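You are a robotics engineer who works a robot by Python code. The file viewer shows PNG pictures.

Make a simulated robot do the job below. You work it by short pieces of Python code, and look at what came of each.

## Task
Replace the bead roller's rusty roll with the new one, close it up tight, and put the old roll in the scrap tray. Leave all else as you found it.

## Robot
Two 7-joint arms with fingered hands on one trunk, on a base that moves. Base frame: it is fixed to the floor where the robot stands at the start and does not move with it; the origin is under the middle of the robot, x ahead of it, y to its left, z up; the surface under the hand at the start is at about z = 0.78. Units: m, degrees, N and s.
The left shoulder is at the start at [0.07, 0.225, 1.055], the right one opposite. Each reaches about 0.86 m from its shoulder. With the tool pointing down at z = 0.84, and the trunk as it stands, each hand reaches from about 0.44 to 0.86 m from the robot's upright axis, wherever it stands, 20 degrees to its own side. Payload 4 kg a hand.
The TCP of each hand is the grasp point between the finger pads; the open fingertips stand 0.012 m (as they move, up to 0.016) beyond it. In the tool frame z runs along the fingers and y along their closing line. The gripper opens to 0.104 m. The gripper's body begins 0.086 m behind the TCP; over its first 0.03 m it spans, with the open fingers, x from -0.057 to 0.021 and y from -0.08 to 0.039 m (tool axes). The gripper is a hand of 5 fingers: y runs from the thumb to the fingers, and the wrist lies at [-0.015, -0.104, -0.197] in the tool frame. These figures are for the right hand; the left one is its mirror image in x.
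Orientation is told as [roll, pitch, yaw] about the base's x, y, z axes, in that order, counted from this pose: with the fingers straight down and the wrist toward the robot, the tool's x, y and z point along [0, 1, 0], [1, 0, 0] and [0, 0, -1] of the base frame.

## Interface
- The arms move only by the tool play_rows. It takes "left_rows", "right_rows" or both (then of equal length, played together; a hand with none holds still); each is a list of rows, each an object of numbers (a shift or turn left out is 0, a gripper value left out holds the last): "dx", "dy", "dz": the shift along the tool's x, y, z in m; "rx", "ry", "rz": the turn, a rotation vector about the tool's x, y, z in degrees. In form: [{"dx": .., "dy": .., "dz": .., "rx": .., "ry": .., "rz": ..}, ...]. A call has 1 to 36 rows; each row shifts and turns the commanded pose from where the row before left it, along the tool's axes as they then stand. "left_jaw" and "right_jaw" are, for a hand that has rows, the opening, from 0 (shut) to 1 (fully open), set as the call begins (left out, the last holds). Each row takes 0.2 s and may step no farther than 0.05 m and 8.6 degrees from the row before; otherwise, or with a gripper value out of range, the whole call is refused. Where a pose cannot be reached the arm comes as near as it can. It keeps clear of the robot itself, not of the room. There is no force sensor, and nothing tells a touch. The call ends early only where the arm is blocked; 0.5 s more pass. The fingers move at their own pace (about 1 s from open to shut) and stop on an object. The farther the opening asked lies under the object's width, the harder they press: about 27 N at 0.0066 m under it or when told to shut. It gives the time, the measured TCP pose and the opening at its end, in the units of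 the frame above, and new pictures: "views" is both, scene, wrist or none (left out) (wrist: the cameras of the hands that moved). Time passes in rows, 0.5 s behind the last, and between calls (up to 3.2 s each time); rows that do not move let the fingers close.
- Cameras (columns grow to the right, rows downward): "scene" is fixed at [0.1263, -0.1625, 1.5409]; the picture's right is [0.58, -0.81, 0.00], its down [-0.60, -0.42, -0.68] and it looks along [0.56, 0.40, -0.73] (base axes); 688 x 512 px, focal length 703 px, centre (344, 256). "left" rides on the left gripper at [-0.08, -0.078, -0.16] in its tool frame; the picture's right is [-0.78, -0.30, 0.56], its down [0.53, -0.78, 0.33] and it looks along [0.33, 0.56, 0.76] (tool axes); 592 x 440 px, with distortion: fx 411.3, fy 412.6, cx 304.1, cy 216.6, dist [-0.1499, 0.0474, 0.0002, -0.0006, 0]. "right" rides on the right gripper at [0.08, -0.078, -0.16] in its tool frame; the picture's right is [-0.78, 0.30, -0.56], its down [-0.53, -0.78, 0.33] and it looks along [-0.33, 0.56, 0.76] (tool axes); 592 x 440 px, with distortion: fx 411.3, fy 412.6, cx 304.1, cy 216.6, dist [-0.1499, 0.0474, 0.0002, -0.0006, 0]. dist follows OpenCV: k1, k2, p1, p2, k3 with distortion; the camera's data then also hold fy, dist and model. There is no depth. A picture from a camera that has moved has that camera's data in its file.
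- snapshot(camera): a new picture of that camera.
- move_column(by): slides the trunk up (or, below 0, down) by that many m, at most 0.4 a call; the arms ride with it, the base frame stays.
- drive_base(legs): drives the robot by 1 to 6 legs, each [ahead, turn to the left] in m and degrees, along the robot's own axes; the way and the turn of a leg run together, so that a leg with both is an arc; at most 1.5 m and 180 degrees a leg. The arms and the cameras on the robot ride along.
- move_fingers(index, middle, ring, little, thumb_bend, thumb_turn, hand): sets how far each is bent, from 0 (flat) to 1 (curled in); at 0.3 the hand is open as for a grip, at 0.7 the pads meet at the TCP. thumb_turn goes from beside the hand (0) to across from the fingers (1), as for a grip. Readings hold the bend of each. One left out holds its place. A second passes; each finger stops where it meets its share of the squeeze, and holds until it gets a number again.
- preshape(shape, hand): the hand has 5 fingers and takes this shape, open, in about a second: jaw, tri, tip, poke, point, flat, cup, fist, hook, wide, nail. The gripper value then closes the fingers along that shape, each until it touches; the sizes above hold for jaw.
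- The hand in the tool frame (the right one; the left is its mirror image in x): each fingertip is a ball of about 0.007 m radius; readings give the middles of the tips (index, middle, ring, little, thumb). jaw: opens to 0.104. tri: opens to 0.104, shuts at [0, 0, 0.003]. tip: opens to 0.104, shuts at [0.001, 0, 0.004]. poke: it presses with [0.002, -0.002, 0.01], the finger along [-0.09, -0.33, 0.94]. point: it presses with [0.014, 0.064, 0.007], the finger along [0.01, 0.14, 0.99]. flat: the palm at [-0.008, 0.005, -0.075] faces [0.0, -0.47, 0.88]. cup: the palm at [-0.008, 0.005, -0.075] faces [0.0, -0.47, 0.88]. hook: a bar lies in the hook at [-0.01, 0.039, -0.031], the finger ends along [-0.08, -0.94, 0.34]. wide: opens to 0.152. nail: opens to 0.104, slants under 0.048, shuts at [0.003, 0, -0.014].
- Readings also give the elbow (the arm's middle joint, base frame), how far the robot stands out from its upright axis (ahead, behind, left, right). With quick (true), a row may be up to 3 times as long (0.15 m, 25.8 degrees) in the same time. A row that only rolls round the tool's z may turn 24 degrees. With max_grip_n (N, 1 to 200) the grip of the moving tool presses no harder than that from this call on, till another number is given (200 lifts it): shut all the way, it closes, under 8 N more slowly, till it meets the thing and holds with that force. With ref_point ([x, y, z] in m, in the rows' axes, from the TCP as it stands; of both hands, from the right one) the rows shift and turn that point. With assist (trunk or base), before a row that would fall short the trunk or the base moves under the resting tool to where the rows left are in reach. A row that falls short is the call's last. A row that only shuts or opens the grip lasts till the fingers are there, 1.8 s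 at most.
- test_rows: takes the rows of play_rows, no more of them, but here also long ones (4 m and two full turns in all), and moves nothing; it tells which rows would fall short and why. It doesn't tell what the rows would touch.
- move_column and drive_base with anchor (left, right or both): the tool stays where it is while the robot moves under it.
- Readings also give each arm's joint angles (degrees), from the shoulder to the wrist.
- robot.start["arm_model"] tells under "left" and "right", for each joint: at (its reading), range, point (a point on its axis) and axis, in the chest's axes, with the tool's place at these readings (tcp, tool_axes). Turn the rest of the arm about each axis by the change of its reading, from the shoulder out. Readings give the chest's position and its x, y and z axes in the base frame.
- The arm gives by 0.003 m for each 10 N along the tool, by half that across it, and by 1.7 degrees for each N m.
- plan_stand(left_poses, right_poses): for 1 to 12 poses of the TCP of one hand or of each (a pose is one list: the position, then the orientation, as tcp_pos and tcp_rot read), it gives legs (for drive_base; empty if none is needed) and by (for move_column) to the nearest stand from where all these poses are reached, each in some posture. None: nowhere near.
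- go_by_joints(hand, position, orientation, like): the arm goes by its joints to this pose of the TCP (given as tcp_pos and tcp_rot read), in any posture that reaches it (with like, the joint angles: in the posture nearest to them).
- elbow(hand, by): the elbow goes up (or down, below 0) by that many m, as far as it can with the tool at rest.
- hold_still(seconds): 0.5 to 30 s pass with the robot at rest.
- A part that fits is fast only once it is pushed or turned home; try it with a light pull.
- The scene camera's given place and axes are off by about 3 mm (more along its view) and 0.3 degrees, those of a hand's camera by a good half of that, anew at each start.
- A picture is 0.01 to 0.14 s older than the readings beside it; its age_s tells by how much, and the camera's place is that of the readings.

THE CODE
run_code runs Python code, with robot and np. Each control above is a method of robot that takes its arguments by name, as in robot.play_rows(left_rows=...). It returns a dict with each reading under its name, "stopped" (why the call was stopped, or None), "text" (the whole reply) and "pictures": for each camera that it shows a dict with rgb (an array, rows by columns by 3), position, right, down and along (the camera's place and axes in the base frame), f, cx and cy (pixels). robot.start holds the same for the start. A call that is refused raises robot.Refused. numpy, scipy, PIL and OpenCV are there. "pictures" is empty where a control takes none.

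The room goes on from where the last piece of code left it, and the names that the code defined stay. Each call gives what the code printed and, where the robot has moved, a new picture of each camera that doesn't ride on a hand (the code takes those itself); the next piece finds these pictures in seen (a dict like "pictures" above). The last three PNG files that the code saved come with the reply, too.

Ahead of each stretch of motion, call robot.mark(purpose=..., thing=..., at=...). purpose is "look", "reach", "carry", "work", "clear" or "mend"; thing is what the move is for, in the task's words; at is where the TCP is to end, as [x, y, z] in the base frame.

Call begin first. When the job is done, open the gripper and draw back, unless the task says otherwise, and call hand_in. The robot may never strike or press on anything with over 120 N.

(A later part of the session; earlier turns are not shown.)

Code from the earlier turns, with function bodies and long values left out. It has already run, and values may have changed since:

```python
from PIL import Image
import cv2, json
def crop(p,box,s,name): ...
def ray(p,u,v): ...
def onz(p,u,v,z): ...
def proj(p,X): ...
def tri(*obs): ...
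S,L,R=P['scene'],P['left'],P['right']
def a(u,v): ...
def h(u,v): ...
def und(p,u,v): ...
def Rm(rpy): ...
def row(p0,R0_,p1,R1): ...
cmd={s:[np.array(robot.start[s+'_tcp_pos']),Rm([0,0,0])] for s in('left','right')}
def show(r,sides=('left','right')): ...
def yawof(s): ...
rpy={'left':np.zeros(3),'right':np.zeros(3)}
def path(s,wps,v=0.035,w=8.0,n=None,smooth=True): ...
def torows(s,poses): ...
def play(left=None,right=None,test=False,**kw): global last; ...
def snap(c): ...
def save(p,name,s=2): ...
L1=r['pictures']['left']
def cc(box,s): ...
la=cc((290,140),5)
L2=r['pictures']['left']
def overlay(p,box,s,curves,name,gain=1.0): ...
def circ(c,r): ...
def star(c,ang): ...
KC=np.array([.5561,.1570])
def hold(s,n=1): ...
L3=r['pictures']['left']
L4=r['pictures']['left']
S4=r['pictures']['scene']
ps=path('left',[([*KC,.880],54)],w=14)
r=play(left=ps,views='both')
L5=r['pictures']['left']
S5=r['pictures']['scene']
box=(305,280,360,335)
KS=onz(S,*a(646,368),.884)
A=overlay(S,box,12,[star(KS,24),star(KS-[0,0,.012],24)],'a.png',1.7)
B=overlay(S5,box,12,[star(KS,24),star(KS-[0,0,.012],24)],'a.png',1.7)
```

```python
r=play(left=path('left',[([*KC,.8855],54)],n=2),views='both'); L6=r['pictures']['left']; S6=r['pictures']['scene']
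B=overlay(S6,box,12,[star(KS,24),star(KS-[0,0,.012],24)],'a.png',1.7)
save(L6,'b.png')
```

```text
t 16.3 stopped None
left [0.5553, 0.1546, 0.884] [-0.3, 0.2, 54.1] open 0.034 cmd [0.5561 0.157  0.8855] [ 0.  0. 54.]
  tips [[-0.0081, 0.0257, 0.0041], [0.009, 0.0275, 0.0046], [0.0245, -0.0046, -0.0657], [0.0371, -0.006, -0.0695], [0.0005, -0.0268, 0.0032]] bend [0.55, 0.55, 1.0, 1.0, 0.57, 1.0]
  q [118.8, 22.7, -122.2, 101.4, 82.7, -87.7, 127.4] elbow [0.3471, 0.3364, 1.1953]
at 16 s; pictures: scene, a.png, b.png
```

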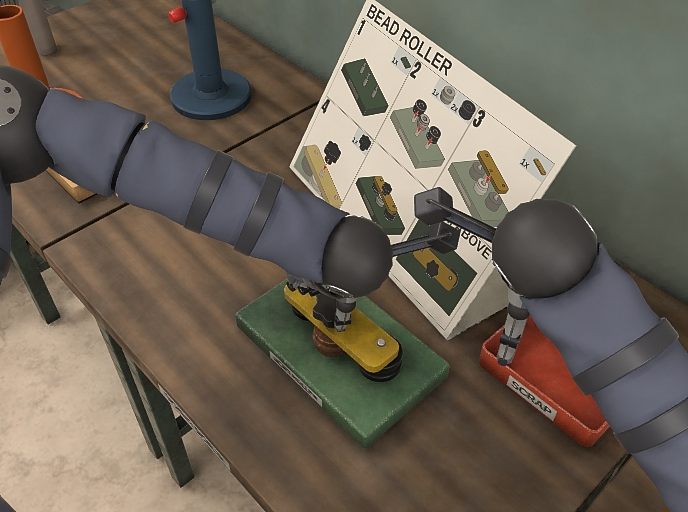

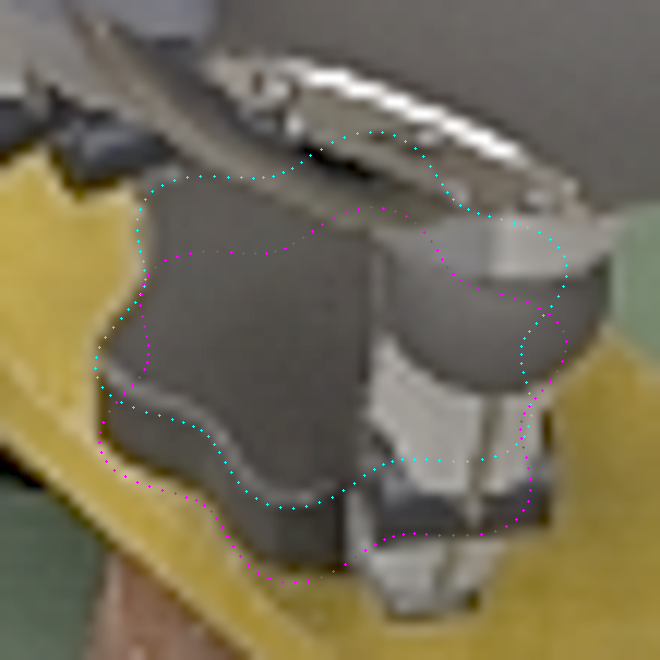

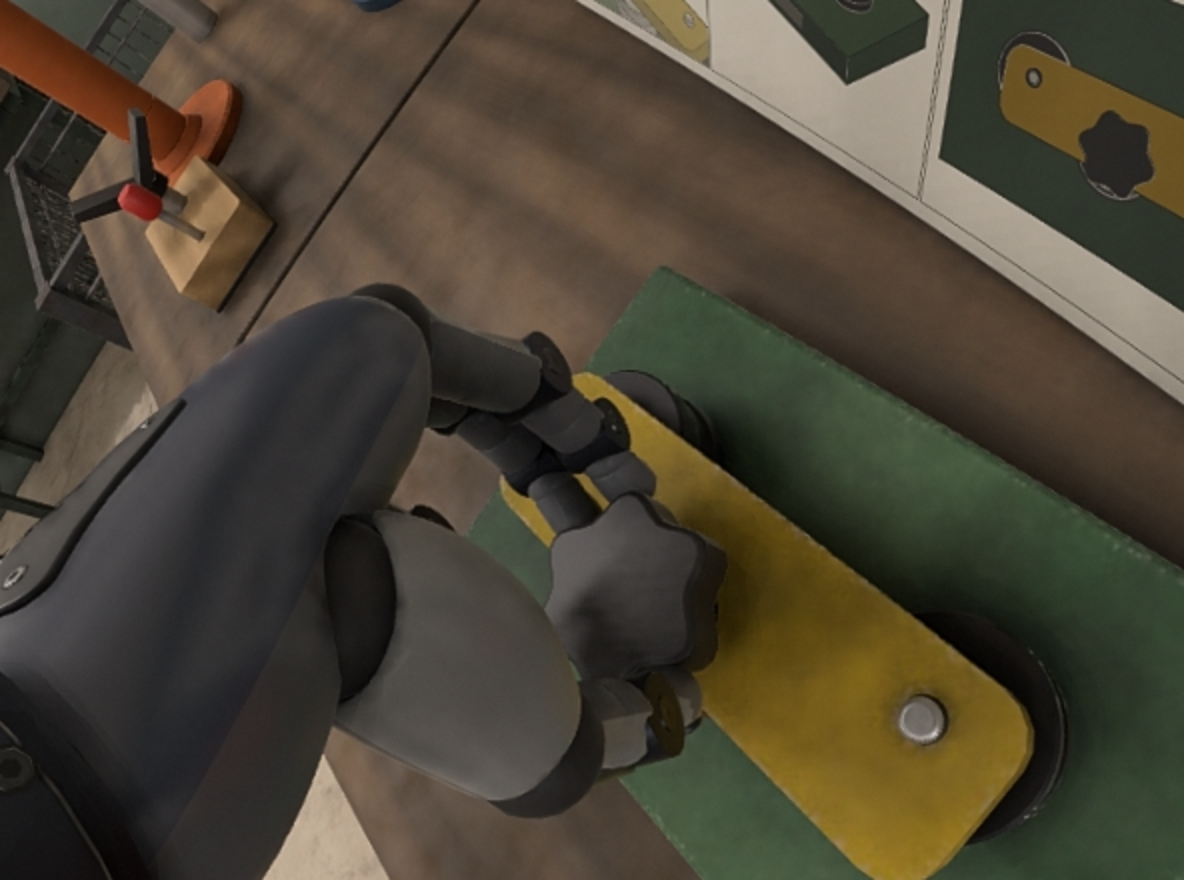

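```python
def rollposes(p,y0,y1,w):
    n=int(np.ceil(abs(y1-y0)/w+1.6)); sp=np.ones(n); sp[0]=sp[-1]=.4; sp[1]=sp[-2]=.8
    return [np.r_[p,0,0,y0+(y1-y0)*t] for t in np.cumsum(sp)/sp.sum()]
def rewind(z,y1,jaw=.66):
    p=np.r_[KC,z]; y0=rpy['left'][2]
    return play(left=[np.r_[p,0,0,y0]]*2+rollposes(p,y0,y1,22),left_jaw=jaw,views='wrist')
def unscrew(z,lift=.005):
    r=rewind(z,-186); pre=r['pictures']['left']
    r0=play(left=hold('left'),left_jaw=0.0)
    p=np.r_[KC,z]
    ps=rollposes(p,-186,54,16)
    ps[-1][2]+=lift
    r=play(left=ps+[ps[-1]],views='both')
    return pre,r
pre,r=unscrew(.882,.006)
L7=r['pictures']['left']; S7=r['pictures']['scene']
B=overlay(S7,box,12,[star(KS,24),star(KS-[0,0,.012],24)],'a.png',1.7)
save(L7,'b.png')
overlay(pre,(265,230,375,340),8,[star([.5552,.157,.885],24),star([.5552,.157,.873],24)],'c.png',1.6);
```

```text
t 20.0 stopped None
left [0.5562, 0.1566, 0.8825] [0.1, 0.1, 174.1] open 0.0688 cmd [0.5561 0.157  0.882 ] [  0.   0. 174.]
  tips [[-0.0092, 0.0413, 0.0039], [0.0089, 0.0416, 0.0043], [0.0249, -0.0069, -0.0558], [0.0354, -0.0083, -0.0617], [-0.0003, -0.0428, 0.0027]] bend [0.43, 0.43, 0.95, 0.96, 0.44, 0.99]
  q [100.8, 14.0, -111.0, 51.0, 127.9, -115.1, -149.2] elbow [0.3908, 0.2885, 1.1134]
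t 22.1 stopped None
left [0.5554, 0.1567, 0.8842] [0.0, 0.2, 174.3] open 0.0355 cmd [0.5561 0.157  0.882 ] [  0.   0. 174.]
  tips [[-0.0102, 0.0267, 0.0043], [0.008, 0.0284, 0.0036], [0.0247, -0.0064, -0.0612], [0.0354, -0.0072, -0.0675], [-0.0012, -0.0259, 0.0032]] bend [0.54, 0.54, 0.99, 1.0, 0.55, 1.0]
  q [100.8, 14.0, -110.9, 51.0, 127.9, -115.2, -149.0] elbow [0.3908, 0.2885, 1.1134]
t 25.9 stopped None
left [0.5555, 0.1553, 0.8858] [-0.1, 0.2, 53.6] open 0.0331 cmd [0.5561 0.157  0.888 ] [ 0.  0. 54.]
  tips [[-0.0102, 0.0252, 0.0038], [0.0082, 0.0265, 0.0036], [0.0253, -0.005, -0.0656], [0.037, -0.0051, -0.0707], [0.0007, -0.0277, 0.0032]] bend [0.56, 0.56, 1.0, 1.0, 0.57, 1.0]
  q [119.3, 22.3, -123.4, 101.5, 82.9, -86.5, 127.4] elbow [0.3502, 0.3352, 1.2048]
at 26 s; pictures: scene, a.png, b.png, c.png
```

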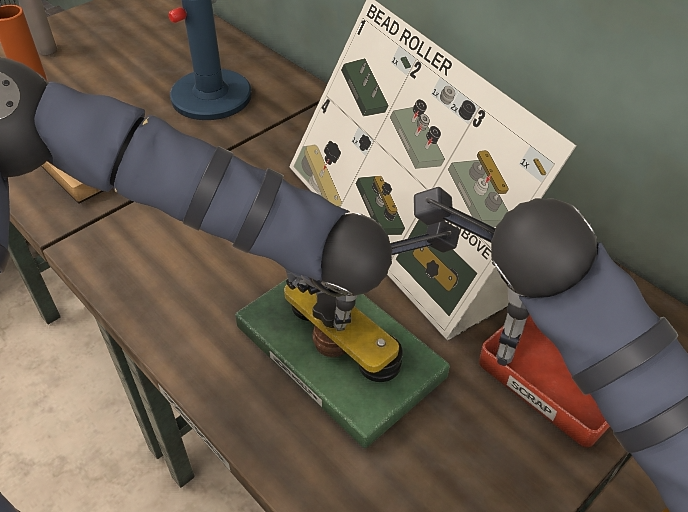

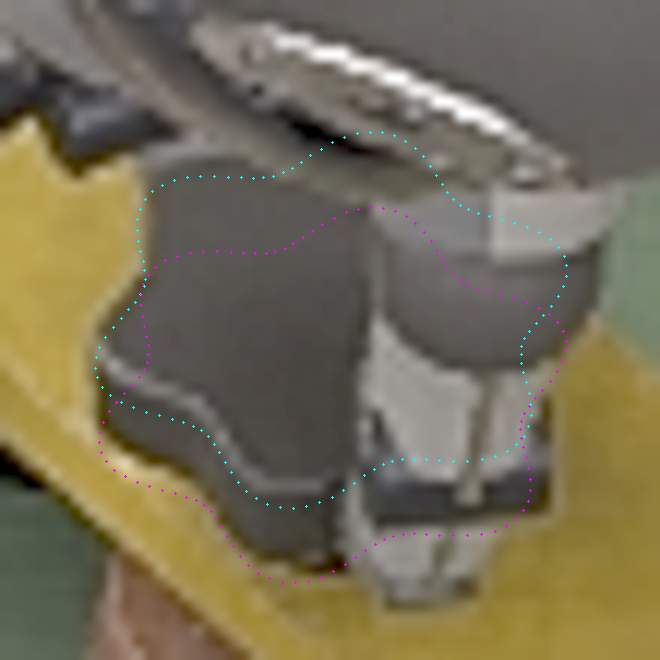

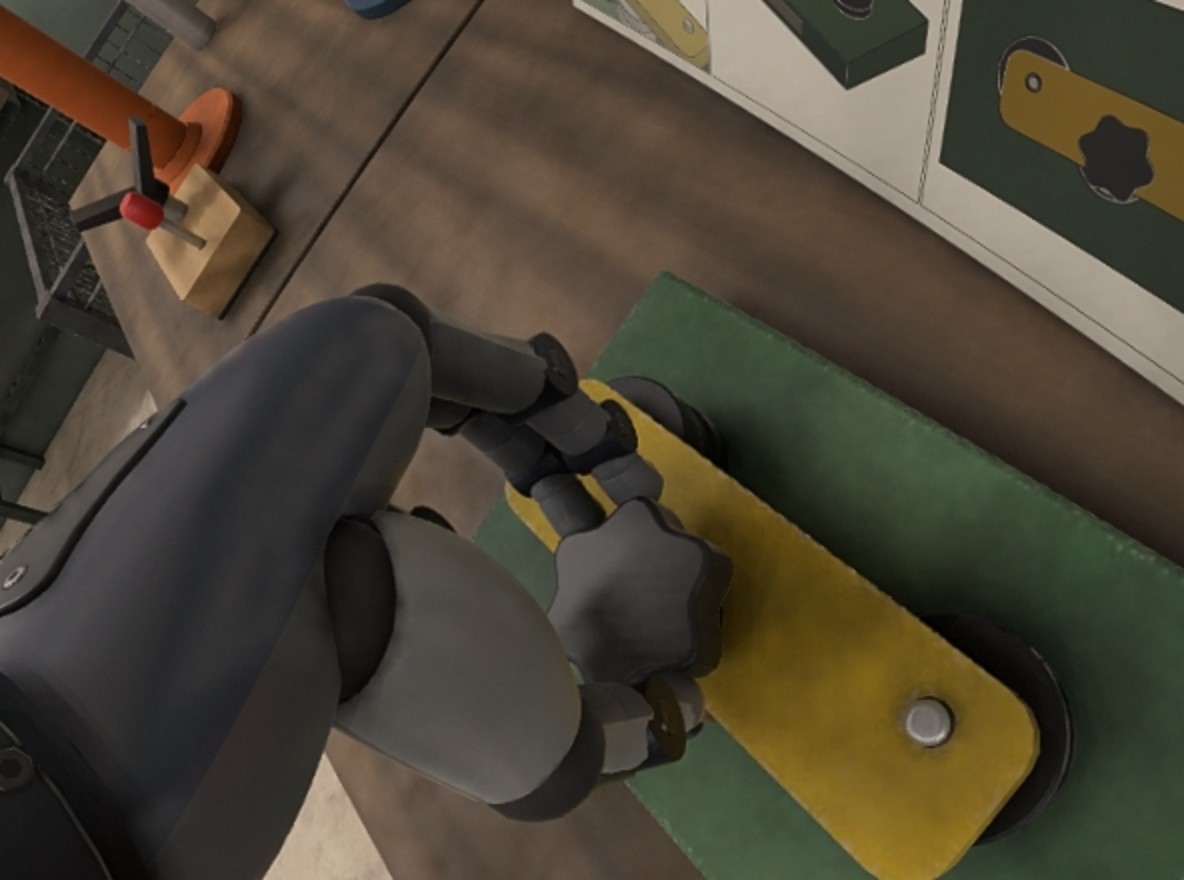

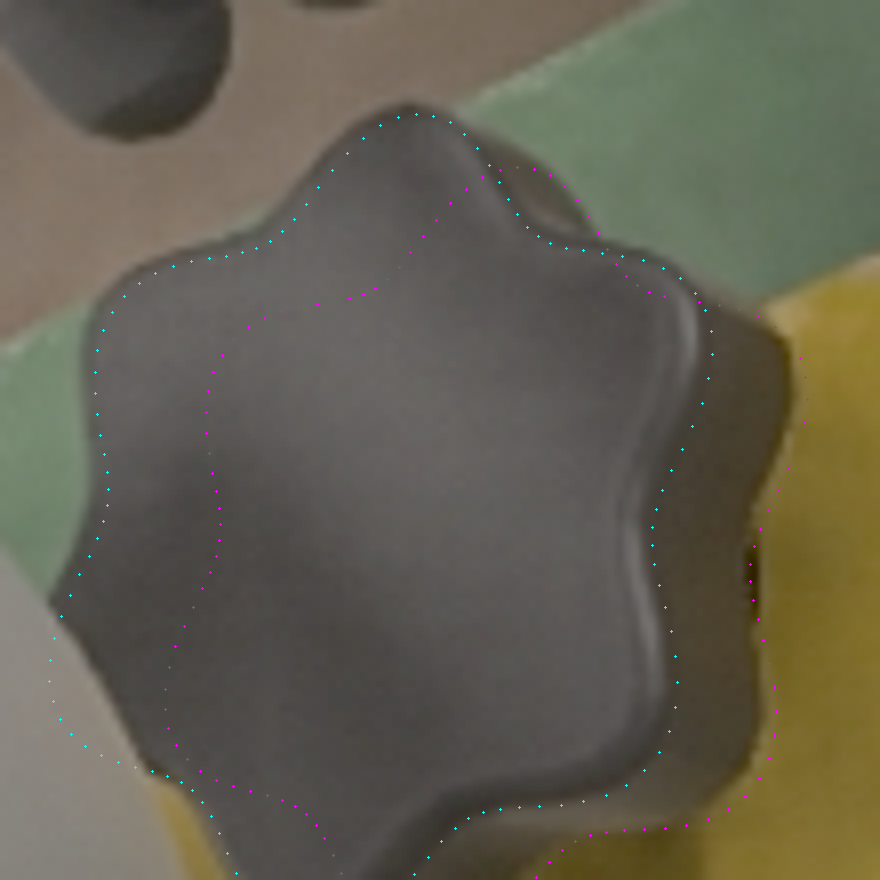

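```python
def rise(Sx):
    s=8
    A=np.array(Image.fromarray(S['rgb']).crop((305,290,345,335)).resize((40*s,45*s),Image.BICUBIC)).astype(np.float32)
    B=np.array(Image.fromarray(Sx['rgb']).crop((305,290,345,335)).resize((40*s,45*s),Image.BICUBIC)).astype(np.float32)
    T=A[14*s:33*s,6*s:20*s]; m=cv2.matchTemplate(B[:36*s,4*s:22*s],T,cv2.TM_CCOEFF_NORMED); y,x=np.unravel_index(m.argmax(),m.shape)
    return (14*s-y)/s/.527,(x-2*s)/s,float(m.max())
print([rise(x) for x in (S5,S6,S7)])
pre,r=unscrew(.883,.006)
L8=r['pictures']['left']; S8=r['pictures']['scene']; print(rise(S8))
B=overlay(S8,box,12,[star(KS,24),star(KS-[0,0,.012],24)],'a.png',1.7)
```

```text
[(np.float64(1.6603415559772294), np.float64(-0.125), 0.9222040176391602), (np.float64(1.4231499051233396), np.float64(-0.125), 0.9323152303695679), (np.float64(3.320683111954459), np.float64(-0.375), 0.906665027141571)]
t 29.6 stopped None
left [0.5562, 0.1573, 0.8854] [0.1, -0.2, 174.1] open 0.0674 cmd [0.5561 0.157  0.883 ] [  0.   0. 174.]
  tips [[-0.008, 0.0413, 0.004], [0.0082, 0.0414, 0.0037], [0.0251, -0.0068, -0.0549], [0.036, -0.0091, -0.062], [0.0005, -0.0425, 0.0031]] bend [0.43, 0.44, 0.95, 0.96, 0.44, 0.99]
  q [100.5, 14.0, -110.8, 50.6, 127.8, -115.4, -149.5] elbow [0.3929, 0.2852, 1.1117]
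t 31.5 stopped None
left [0.5558, 0.1568, 0.8855] [0.0, -0.2, 174.2] open 0.0365 cmd [0.5561 0.157  0.883 ] [  0.   0. 174.]
  tips [[-0.0087, 0.0268, 0.0041], [0.0086, 0.0274, 0.0035], [0.0249, -0.0076, -0.06], [0.0365, -0.0081, -0.0658], [-0.0006, -0.0265, 0.0028]] bend [0.55, 0.54, 0.98, 0.99, 0.55, 1.0]
  q [100.5, 14.0, -110.7, 50.6, 127.7, -115.4, -149.2] elbow [0.3929, 0.2852, 1.1117]
t 35.6 stopped None
left [0.5553, 0.1555, 0.8854] [-0.2, 0.0, 54.0] open 0.0338 cmd [0.5561 0.157  0.889 ] [ 0.  0. 54.]
  tips [[-0.0098, 0.0238, 0.0044], [0.008, 0.026, 0.003], [0.0247, -0.0052, -0.0661], [0.0363, -0.005, -0.0705], [0.0022, -0.0287, 0.0026]] bend [0.57, 0.55, 1.0, 1.0, 0.58, 1.0]
  q [117.2, 23.4, -120.7, 101.5, 81.1, -89.1, 127.4] elbow [0.348, 0.3401, 1.1928]
(np.float64(4.981024667931688), np.float64(-0.75), 0.8891202211380005)
at 36 s; pictures: scene, a.png
```

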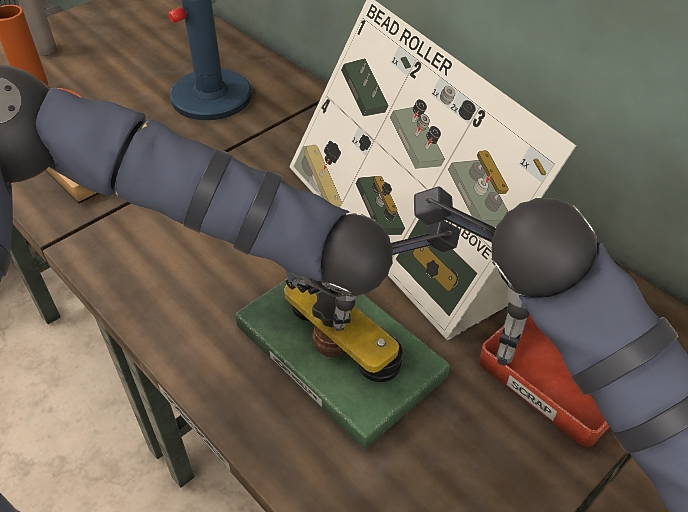

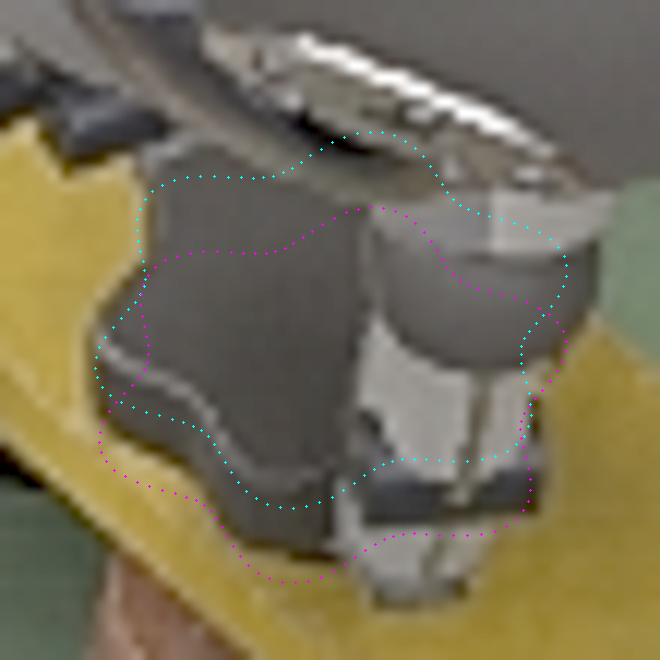

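```python
pre,r=unscrew(.8855,.0065)
L9=r['pictures']['left']; S9=r['pictures']['scene']; print(rise(S9))
B=overlay(S9,box,12,[star(KS,24),star(KS-[0,0,.012],24)],'a.png',1.7)
overlay(pre,(265,230,375,340),8,[star([.5552,.157,.889],24),star([.5552,.157,.877],24)],'c.png',1.6);
```

```text
t 39.2 stopped None
left [0.5542, 0.1561, 0.8873] [0.3, -0.2, 174.1] open 0.0661 cmd [0.5561 0.157  0.8855] [  0.   0. 174.]
  tips [[-0.0082, 0.041, 0.004], [0.0087, 0.0404, 0.0039], [0.0248, -0.0069, -0.0569], [0.0357, -0.0086, -0.0623], [-0.0001, -0.0427, 0.0023]] bend [0.44, 0.44, 0.95, 0.96, 0.45, 0.99]
  q [101.7, 13.6, -112.4, 50.5, 129.4, -115.4, -149.8] elbow [0.3908, 0.2829, 1.1162]
t 41.1 stopped None
left [0.5541, 0.1556, 0.8872] [0.2, -0.2, 174.2] open 0.0355 cmd [0.5561 0.157  0.8855] [  0.   0. 174.]
  tips [[-0.0094, 0.0256, 0.0039], [0.0072, 0.0277, 0.0037], [0.0249, -0.0067, -0.0606], [0.0361, -0.0073, -0.0674], [0.0006, -0.026, 0.0031]] bend [0.55, 0.54, 0.99, 1.0, 0.56, 1.0]
  q [101.6, 13.6, -112.3, 50.4, 129.4, -115.4, -149.7] elbow [0.3889, 0.2847, 1.1158]
t 45.2 stopped None
left [0.5542, 0.1557, 0.889] [-0.1, -0.1, 53.6] open 0.0339 cmd [0.5561 0.157  0.892 ] [ 0.  0. 54.]
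  tips [[-0.0094, 0.0248, 0.0034], [0.0092, 0.0261, 0.0038], [0.0248, -0.0035, -0.0659], [0.0364, -0.0046, -0.0711], [0.0001, -0.0284, 0.0021]] bend [0.56, 0.56, 1.0, 1.0, 0.55, 1.0]
  q [121.0, 21.7, -125.0, 101.8, 84.1, -85.5, 127.4] elbow [0.3448, 0.3309, 1.21]
(np.float64(5.9297912713472485), np.float64(-0.75), 0.904826283454895)
at 45 s; pictures: scene, a.png, c.png
```

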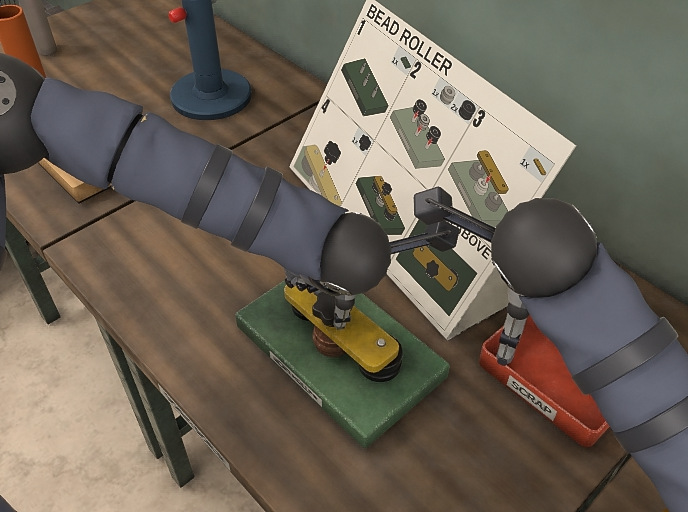

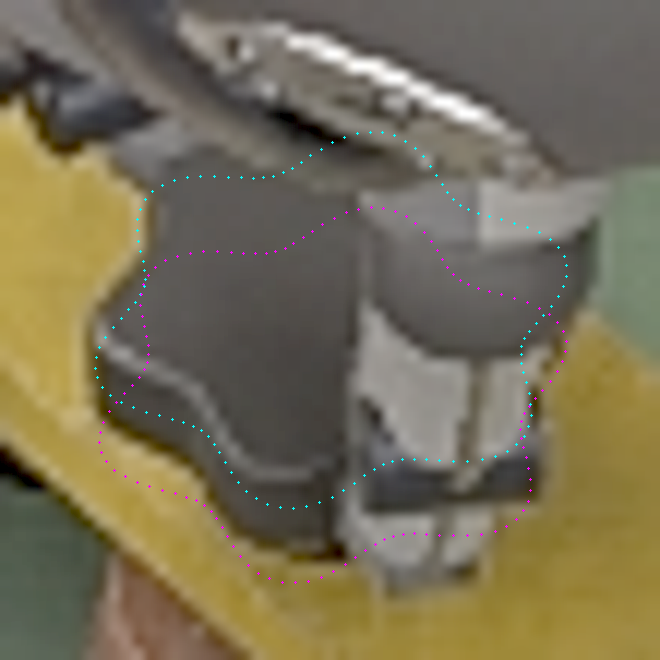

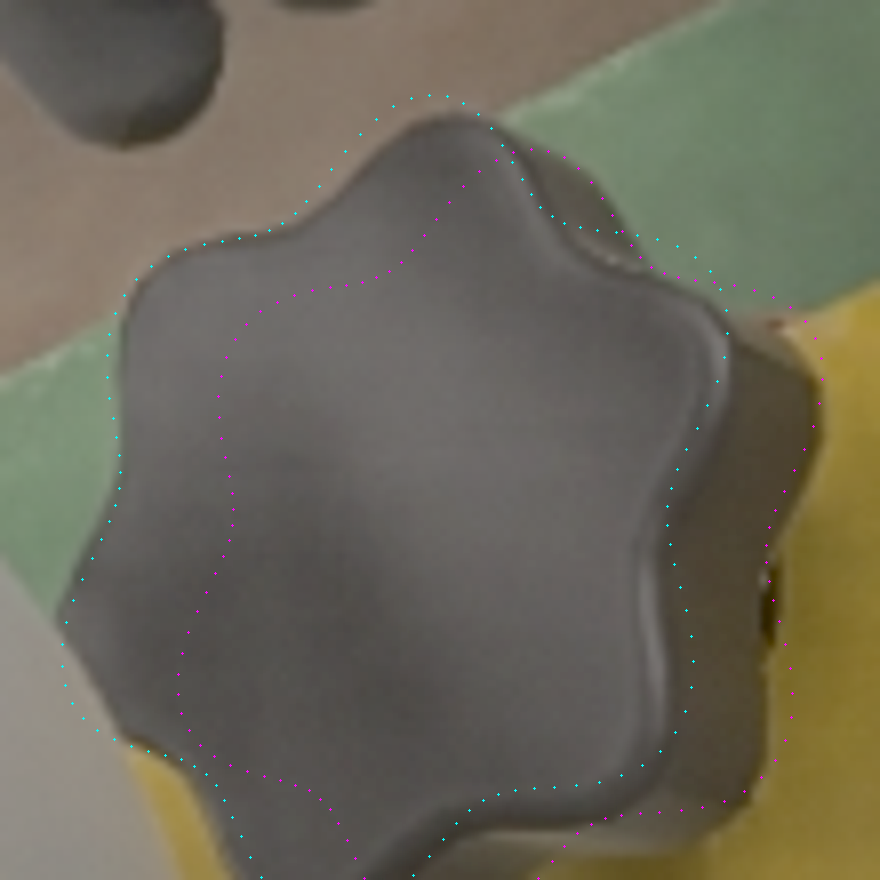

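```python
def unscrew(z,lift=.005,yend=57):
    r=rewind(z,-186); pre=r['pictures']['left']
    r0=play(left=hold('left'),left_jaw=0.0)
    p=np.r_[KC,z]
    ps=rollposes(p,-186,yend,18)
    ps[-1][2]+=lift
    r=play(left=ps+[ps[-1]],views='both')
    return pre,r
pre,r=unscrew(.8855,.007)
L10=r['pictures']['left']; S10=r['pictures']['scene']; print(rise(S10))
B=overlay(S10,box,12,[star(KS,24),star(KS-[0,0,.012],24)],'a.png',1.7)
```

```text
t 48.7 stopped None
left [0.5566, 0.1565, 0.8859] [0.2, 0.0, 173.9] open 0.0676 cmd [0.5561 0.157  0.8855] [  0.   0. 174.]
  tips [[-0.0094, 0.0408, 0.0037], [0.0086, 0.0418, 0.0041], [0.0247, -0.0069, -0.0568], [0.0362, -0.0078, -0.0622], [0.0, -0.0421, 0.0028]] bend [0.44, 0.44, 0.95, 0.96, 0.45, 0.99]
  q [101.5, 13.8, -112.1, 50.6, 128.9, -115.2, -150.0] elbow [0.3886, 0.2868, 1.1174]
t 50.6 stopped None
left [0.5554, 0.1568, 0.8854] [0.1, 0.1, 174.1] open 0.0371 cmd [0.5561 0.157  0.8855] [  0.   0. 174.]
  tips [[-0.0094, 0.0268, 0.0037], [0.0087, 0.0297, 0.0045], [0.0253, -0.0075, -0.0598], [0.0359, -0.0077, -0.0658], [-0.0001, -0.0261, 0.0023]] bend [0.55, 0.54, 0.98, 0.99, 0.55, 1.0]
  q [101.4, 13.9, -112.0, 50.8, 128.8, -115.1, -149.7] elbow [0.3886, 0.2868, 1.1174]
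t 54.7 stopped None
left [0.5553, 0.1544, 0.8877] [0.0, 0.3, 56.9] open 0.0339 cmd [0.5561 0.157  0.8925] [ 0.  0. 57.]
  tips [[-0.0086, 0.0256, 0.0039], [0.0092, 0.0273, 0.004], [0.0259, -0.0055, -0.0652], [0.0375, -0.0065, -0.07], [-0.0008, -0.0284, 0.0027]] bend [0.56, 0.55, 1.0, 1.0, 0.55, 1.0]
  q [119.0, 21.7, -122.6, 100.2, 84.4, -88.7, 129.2] elbow [0.3508, 0.3311, 1.2014]
(np.float64(5.692599620493358), np.float64(-0.25), 0.9259817004203796)
at 55 s; pictures: scene, a.png
```

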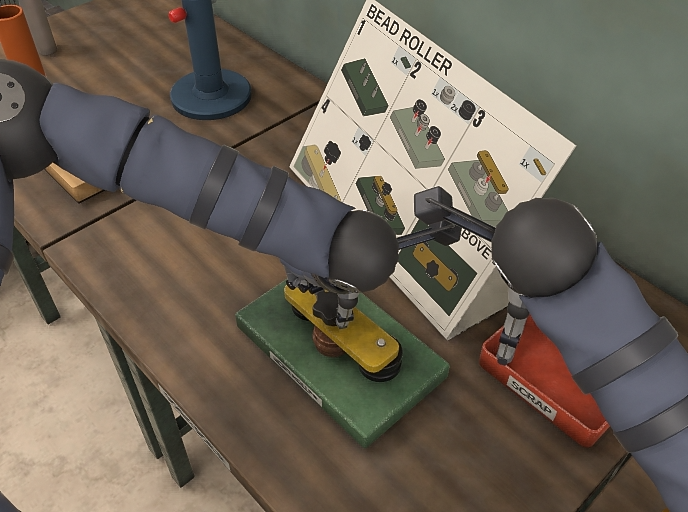

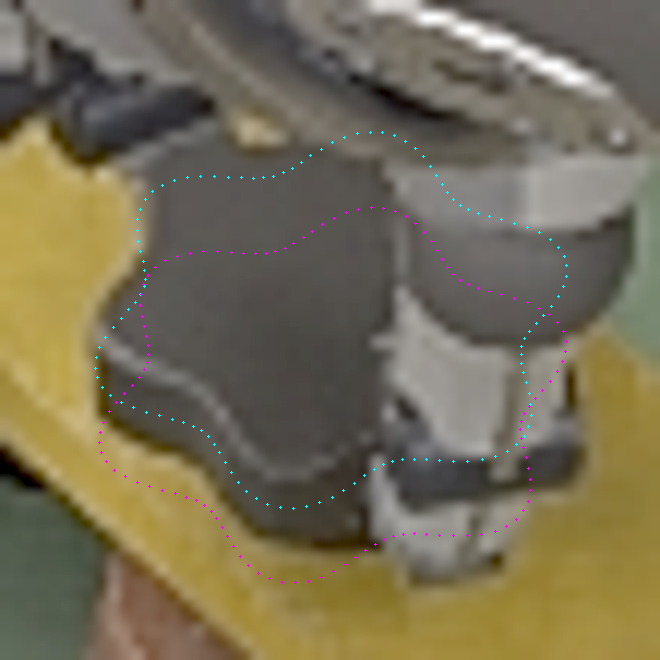

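```python
nst=5; zg=.8855; prev=5.7
for i in range(3):
    zg+=.001; nst+=1
    pre,r=unscrew(zg,.007)
    Lx=r['pictures']['left']; Sx=r['pictures']['scene']; ri=rise(Sx); print('stroke',nst,ri)
    if ri[0]-prev>2.5 or ri[2]<.8 or r['left_tcp_pos'][2]>zg+.0055: break
    prev=ri[0]
B=overlay(Sx,box,12,[star(KS,24),star(KS-[0,0,.012],24)],'a.png',1.7); save(Lx,'b.png')
```

```text
t 58.4 stopped None
left [0.5567, 0.157, 0.8865] [0.1, 0.1, 173.9] open 0.07 cmd [0.5561 0.157  0.8865] [  0.   0. 174.]
  tips [[-0.0088, 0.0416, 0.0038], [0.0078, 0.0414, 0.0043], [0.0258, -0.0069, -0.0548], [0.0368, -0.009, -0.0619], [-0.0004, -0.0432, 0.0036]] bend [0.43, 0.43, 0.95, 0.96, 0.43, 0.99]
  q [102.1, 13.5, -113.0, 50.5, 129.7, -115.1, -150.0] elbow [0.3902, 0.2848, 1.1161]
t 60.3 stopped None
left [0.5564, 0.1572, 0.8865] [0.1, 0.1, 173.9] open 0.0401 cmd [0.5561 0.157  0.8865] [  0.   0. 174.]
  tips [[-0.0088, 0.0277, 0.004], [0.0099, 0.0287, 0.0029], [0.0252, -0.0068, -0.058], [0.0361, -0.0082, -0.0634], [0.0, -0.0253, 0.0031]] bend [0.53, 0.53, 0.96, 0.98, 0.56, 1.0]
  q [102.0, 13.5, -112.9, 50.4, 129.6, -115.2, -150.0] elbow [0.3902, 0.2848, 1.1161]
t 64.4 stopped None
left [0.5542, 0.1569, 0.8958] [-0.4, 0.0, 56.8] open 0.034 cmd [0.5561 0.157  0.8935] [ 0.  0. 57.]
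  tips [[-0.0086, 0.027, 0.004], [0.009, 0.0266, 0.0044], [0.0249, -0.005, -0.0655], [0.0371, -0.0061, -0.0712], [-0.0007, -0.0256, 0.003]] bend [0.55, 0.55, 1.0, 1.0, 0.55, 1.0]
  q [119.9, 22.0, -122.6, 100.3, 84.8, -88.8, 128.6] elbow [0.3474, 0.3343, 1.2058]
stroke 6 (np.float64(15.417457305502845), np.float64(-1.375), 0.9234731793403625)
at 64 s; pictures: scene, a.png, b.png
```

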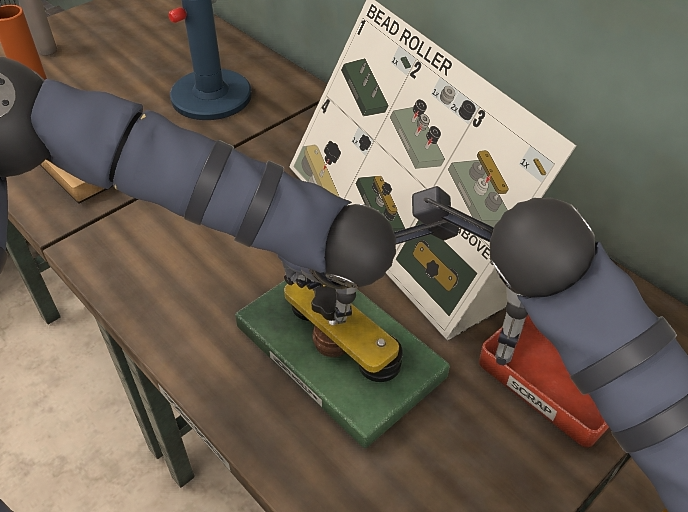

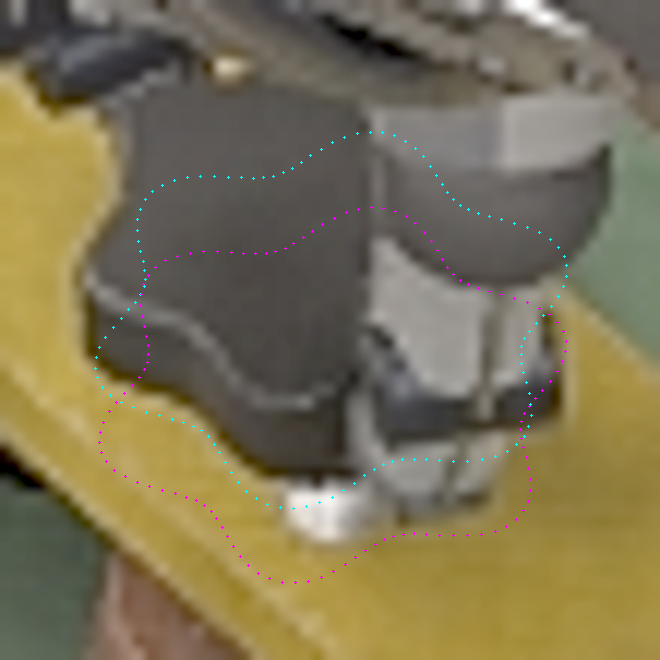

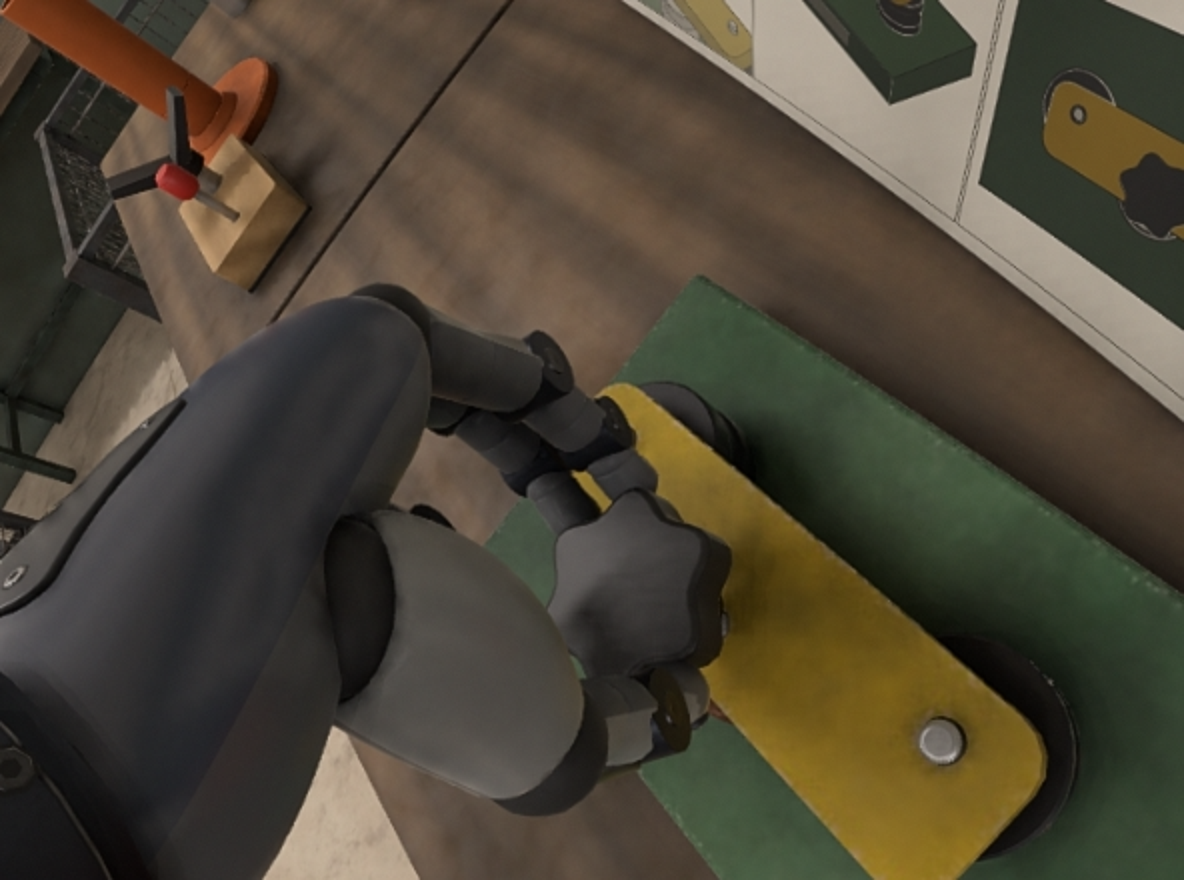

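```python
Lfree=Lx; Sfree=Sx
from scipy.ndimage import map_coordinates, gaussian_filter
def ortho(p,z,x0,x1,y0,y1,res=.0005):
    X,Y=np.meshgrid(np.arange(x1,x0,-res),np.arange(y1,y0,-res),indexing='ij')
    uv=proj(p,np.stack([X,Y,np.full_like(X,z)],-1).reshape(-1,3)).reshape(*X.shape,2).astype(np.float32)
    return cv2.remap(p['rgb'],uv[...,0],uv[...,1],cv2.INTER_CUBIC)
# seam y at x=0.75 for several z, from several cameras
for z in(.775,.78,.785,.79):
    o=[]
    for p in (S,L,L5,Lfree):
        im=ortho(p,z,.74,.78,.53,.60,.0005).astype(float).sum(2)
        ys=.60-.0005*gaussian_filter(im,1).argmin(1); o.append(np.median(ys))
    print(z,np.array(o))
ims=[ortho(p,.855,.51,.63,.05,.26,.0003) for p in (S,L1,L2,L4,Lfree,L)]
Image.fromarray(np.vstack([np.hstack(ims[:2]),np.hstack(ims[2:4]),np.hstack(ims[4:])])).save('a.png')
print(tri((L1,*la(278,203)),(Lfree,*h(938,741))))
print('farleft',tri((L,460+92/6-.5,335/6-.5),(Lfree,*h(699,275))),'nearleft',tri((L,460+480/6-.5,1095/6-.5),(L2,*h(1058,322))))
```

```text
0.775 [0.5695 0.542  0.5765 0.5745]
0.78 [0.563  0.5435 0.566  0.5645]
0.785 [0.558  0.5545 0.555  0.5545]
0.79 [0.5525 0.551  0.544  0.5445]
(array([0.5614, 0.0901, 0.858 ]), [0.0002812643598022952, 0.0002812643598023189])
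farleft (array([0.6619, 0.2598, 0.8089]), [1.5969268958970268e-05, 1.5969268958836433e-05]) nearleft (array([0.5186, 0.2892, 0.8085]), [0.00037935259874062865, 0.0003793525987404635])
at 64 s; pictures: a.png
```

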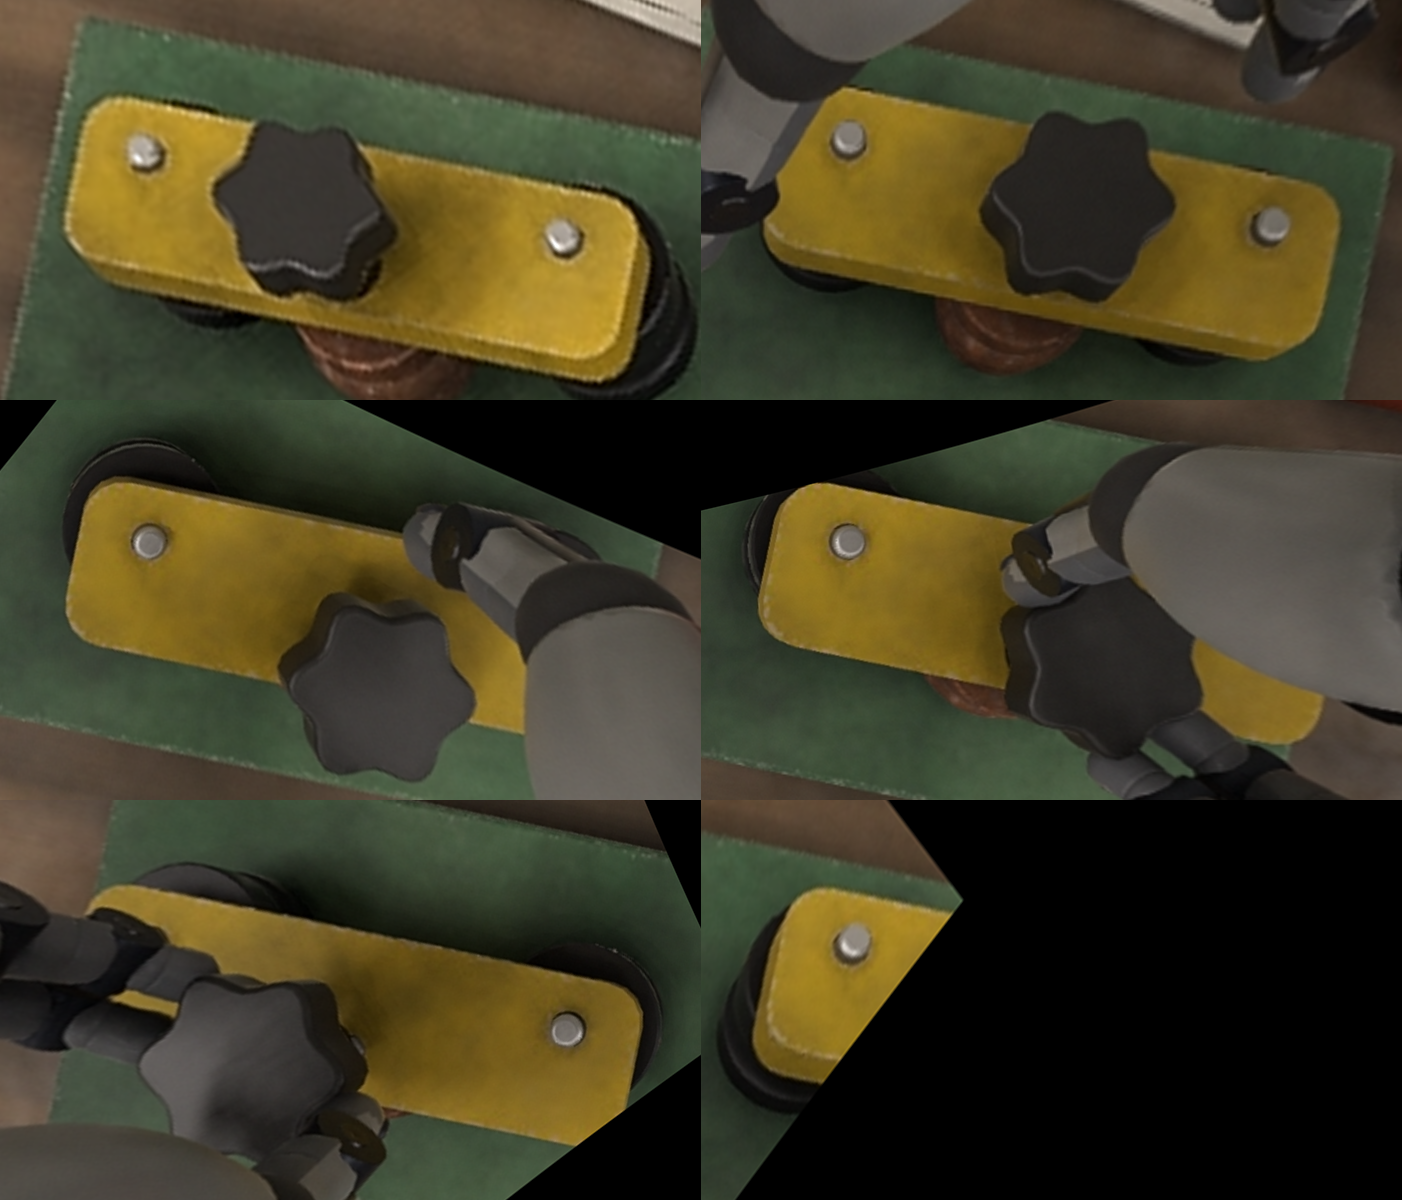

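```python
KP=np.array([.555,.350]); YB=-11.7
robot.mark(purpose='carry',thing='knob of the bead roller',at=[*KP,.8075])
ps=path('left',[([*KC,.925],55),([*KP,.905],YB),([*KP,.815],YB)],v=.03,w=7)
ps+= [np.r_[KP,.811,0,0,YB],np.r_[KP,.809,0,0,YB]]
play(left=ps,test=True)
r=play(left=ps,views='both'); La=r['pictures']['left']; Sa=r['pictures']['scene']
save(La,'a.png'); crop(Sa,(150,180,300,310),7,'b.png'); crop(Sa,(265,255,425,400),7,'c.png')
```

```text
17 every row is in reach
left fingertips at the last pose, as now bent (base frame): [[0.579, 0.336, 0.806], [0.583, 0.353, 0.806], [0.554, 0.375, 0.875], [0.557, 0.387, 0.881], [0.529, 0.354, 0.807]]
t 68.1 stopped None
left [0.5551, 0.3509, 0.8095] [-0.2, -0.2, -11.7] open 0.0342 cmd [0.555 0.35  0.809] [  0.    0.  -11.7]
  tips [[-0.0086, 0.027, 0.004], [0.0077, 0.0277, 0.0041], [0.0249, -0.005, -0.0655], [0.0371, -0.0061, -0.0712], [-0.0001, -0.0255, 0.003]] bend [0.55, 0.54, 1.0, 1.0, 0.55, 1.0]
  q [109.5, 70.3, -123.4, 105.2, 73.2, -40.4, 31.9] elbow [0.1936, 0.5301, 1.0916]
at 68 s; pictures: scene, a.png, b.png, c.png
```

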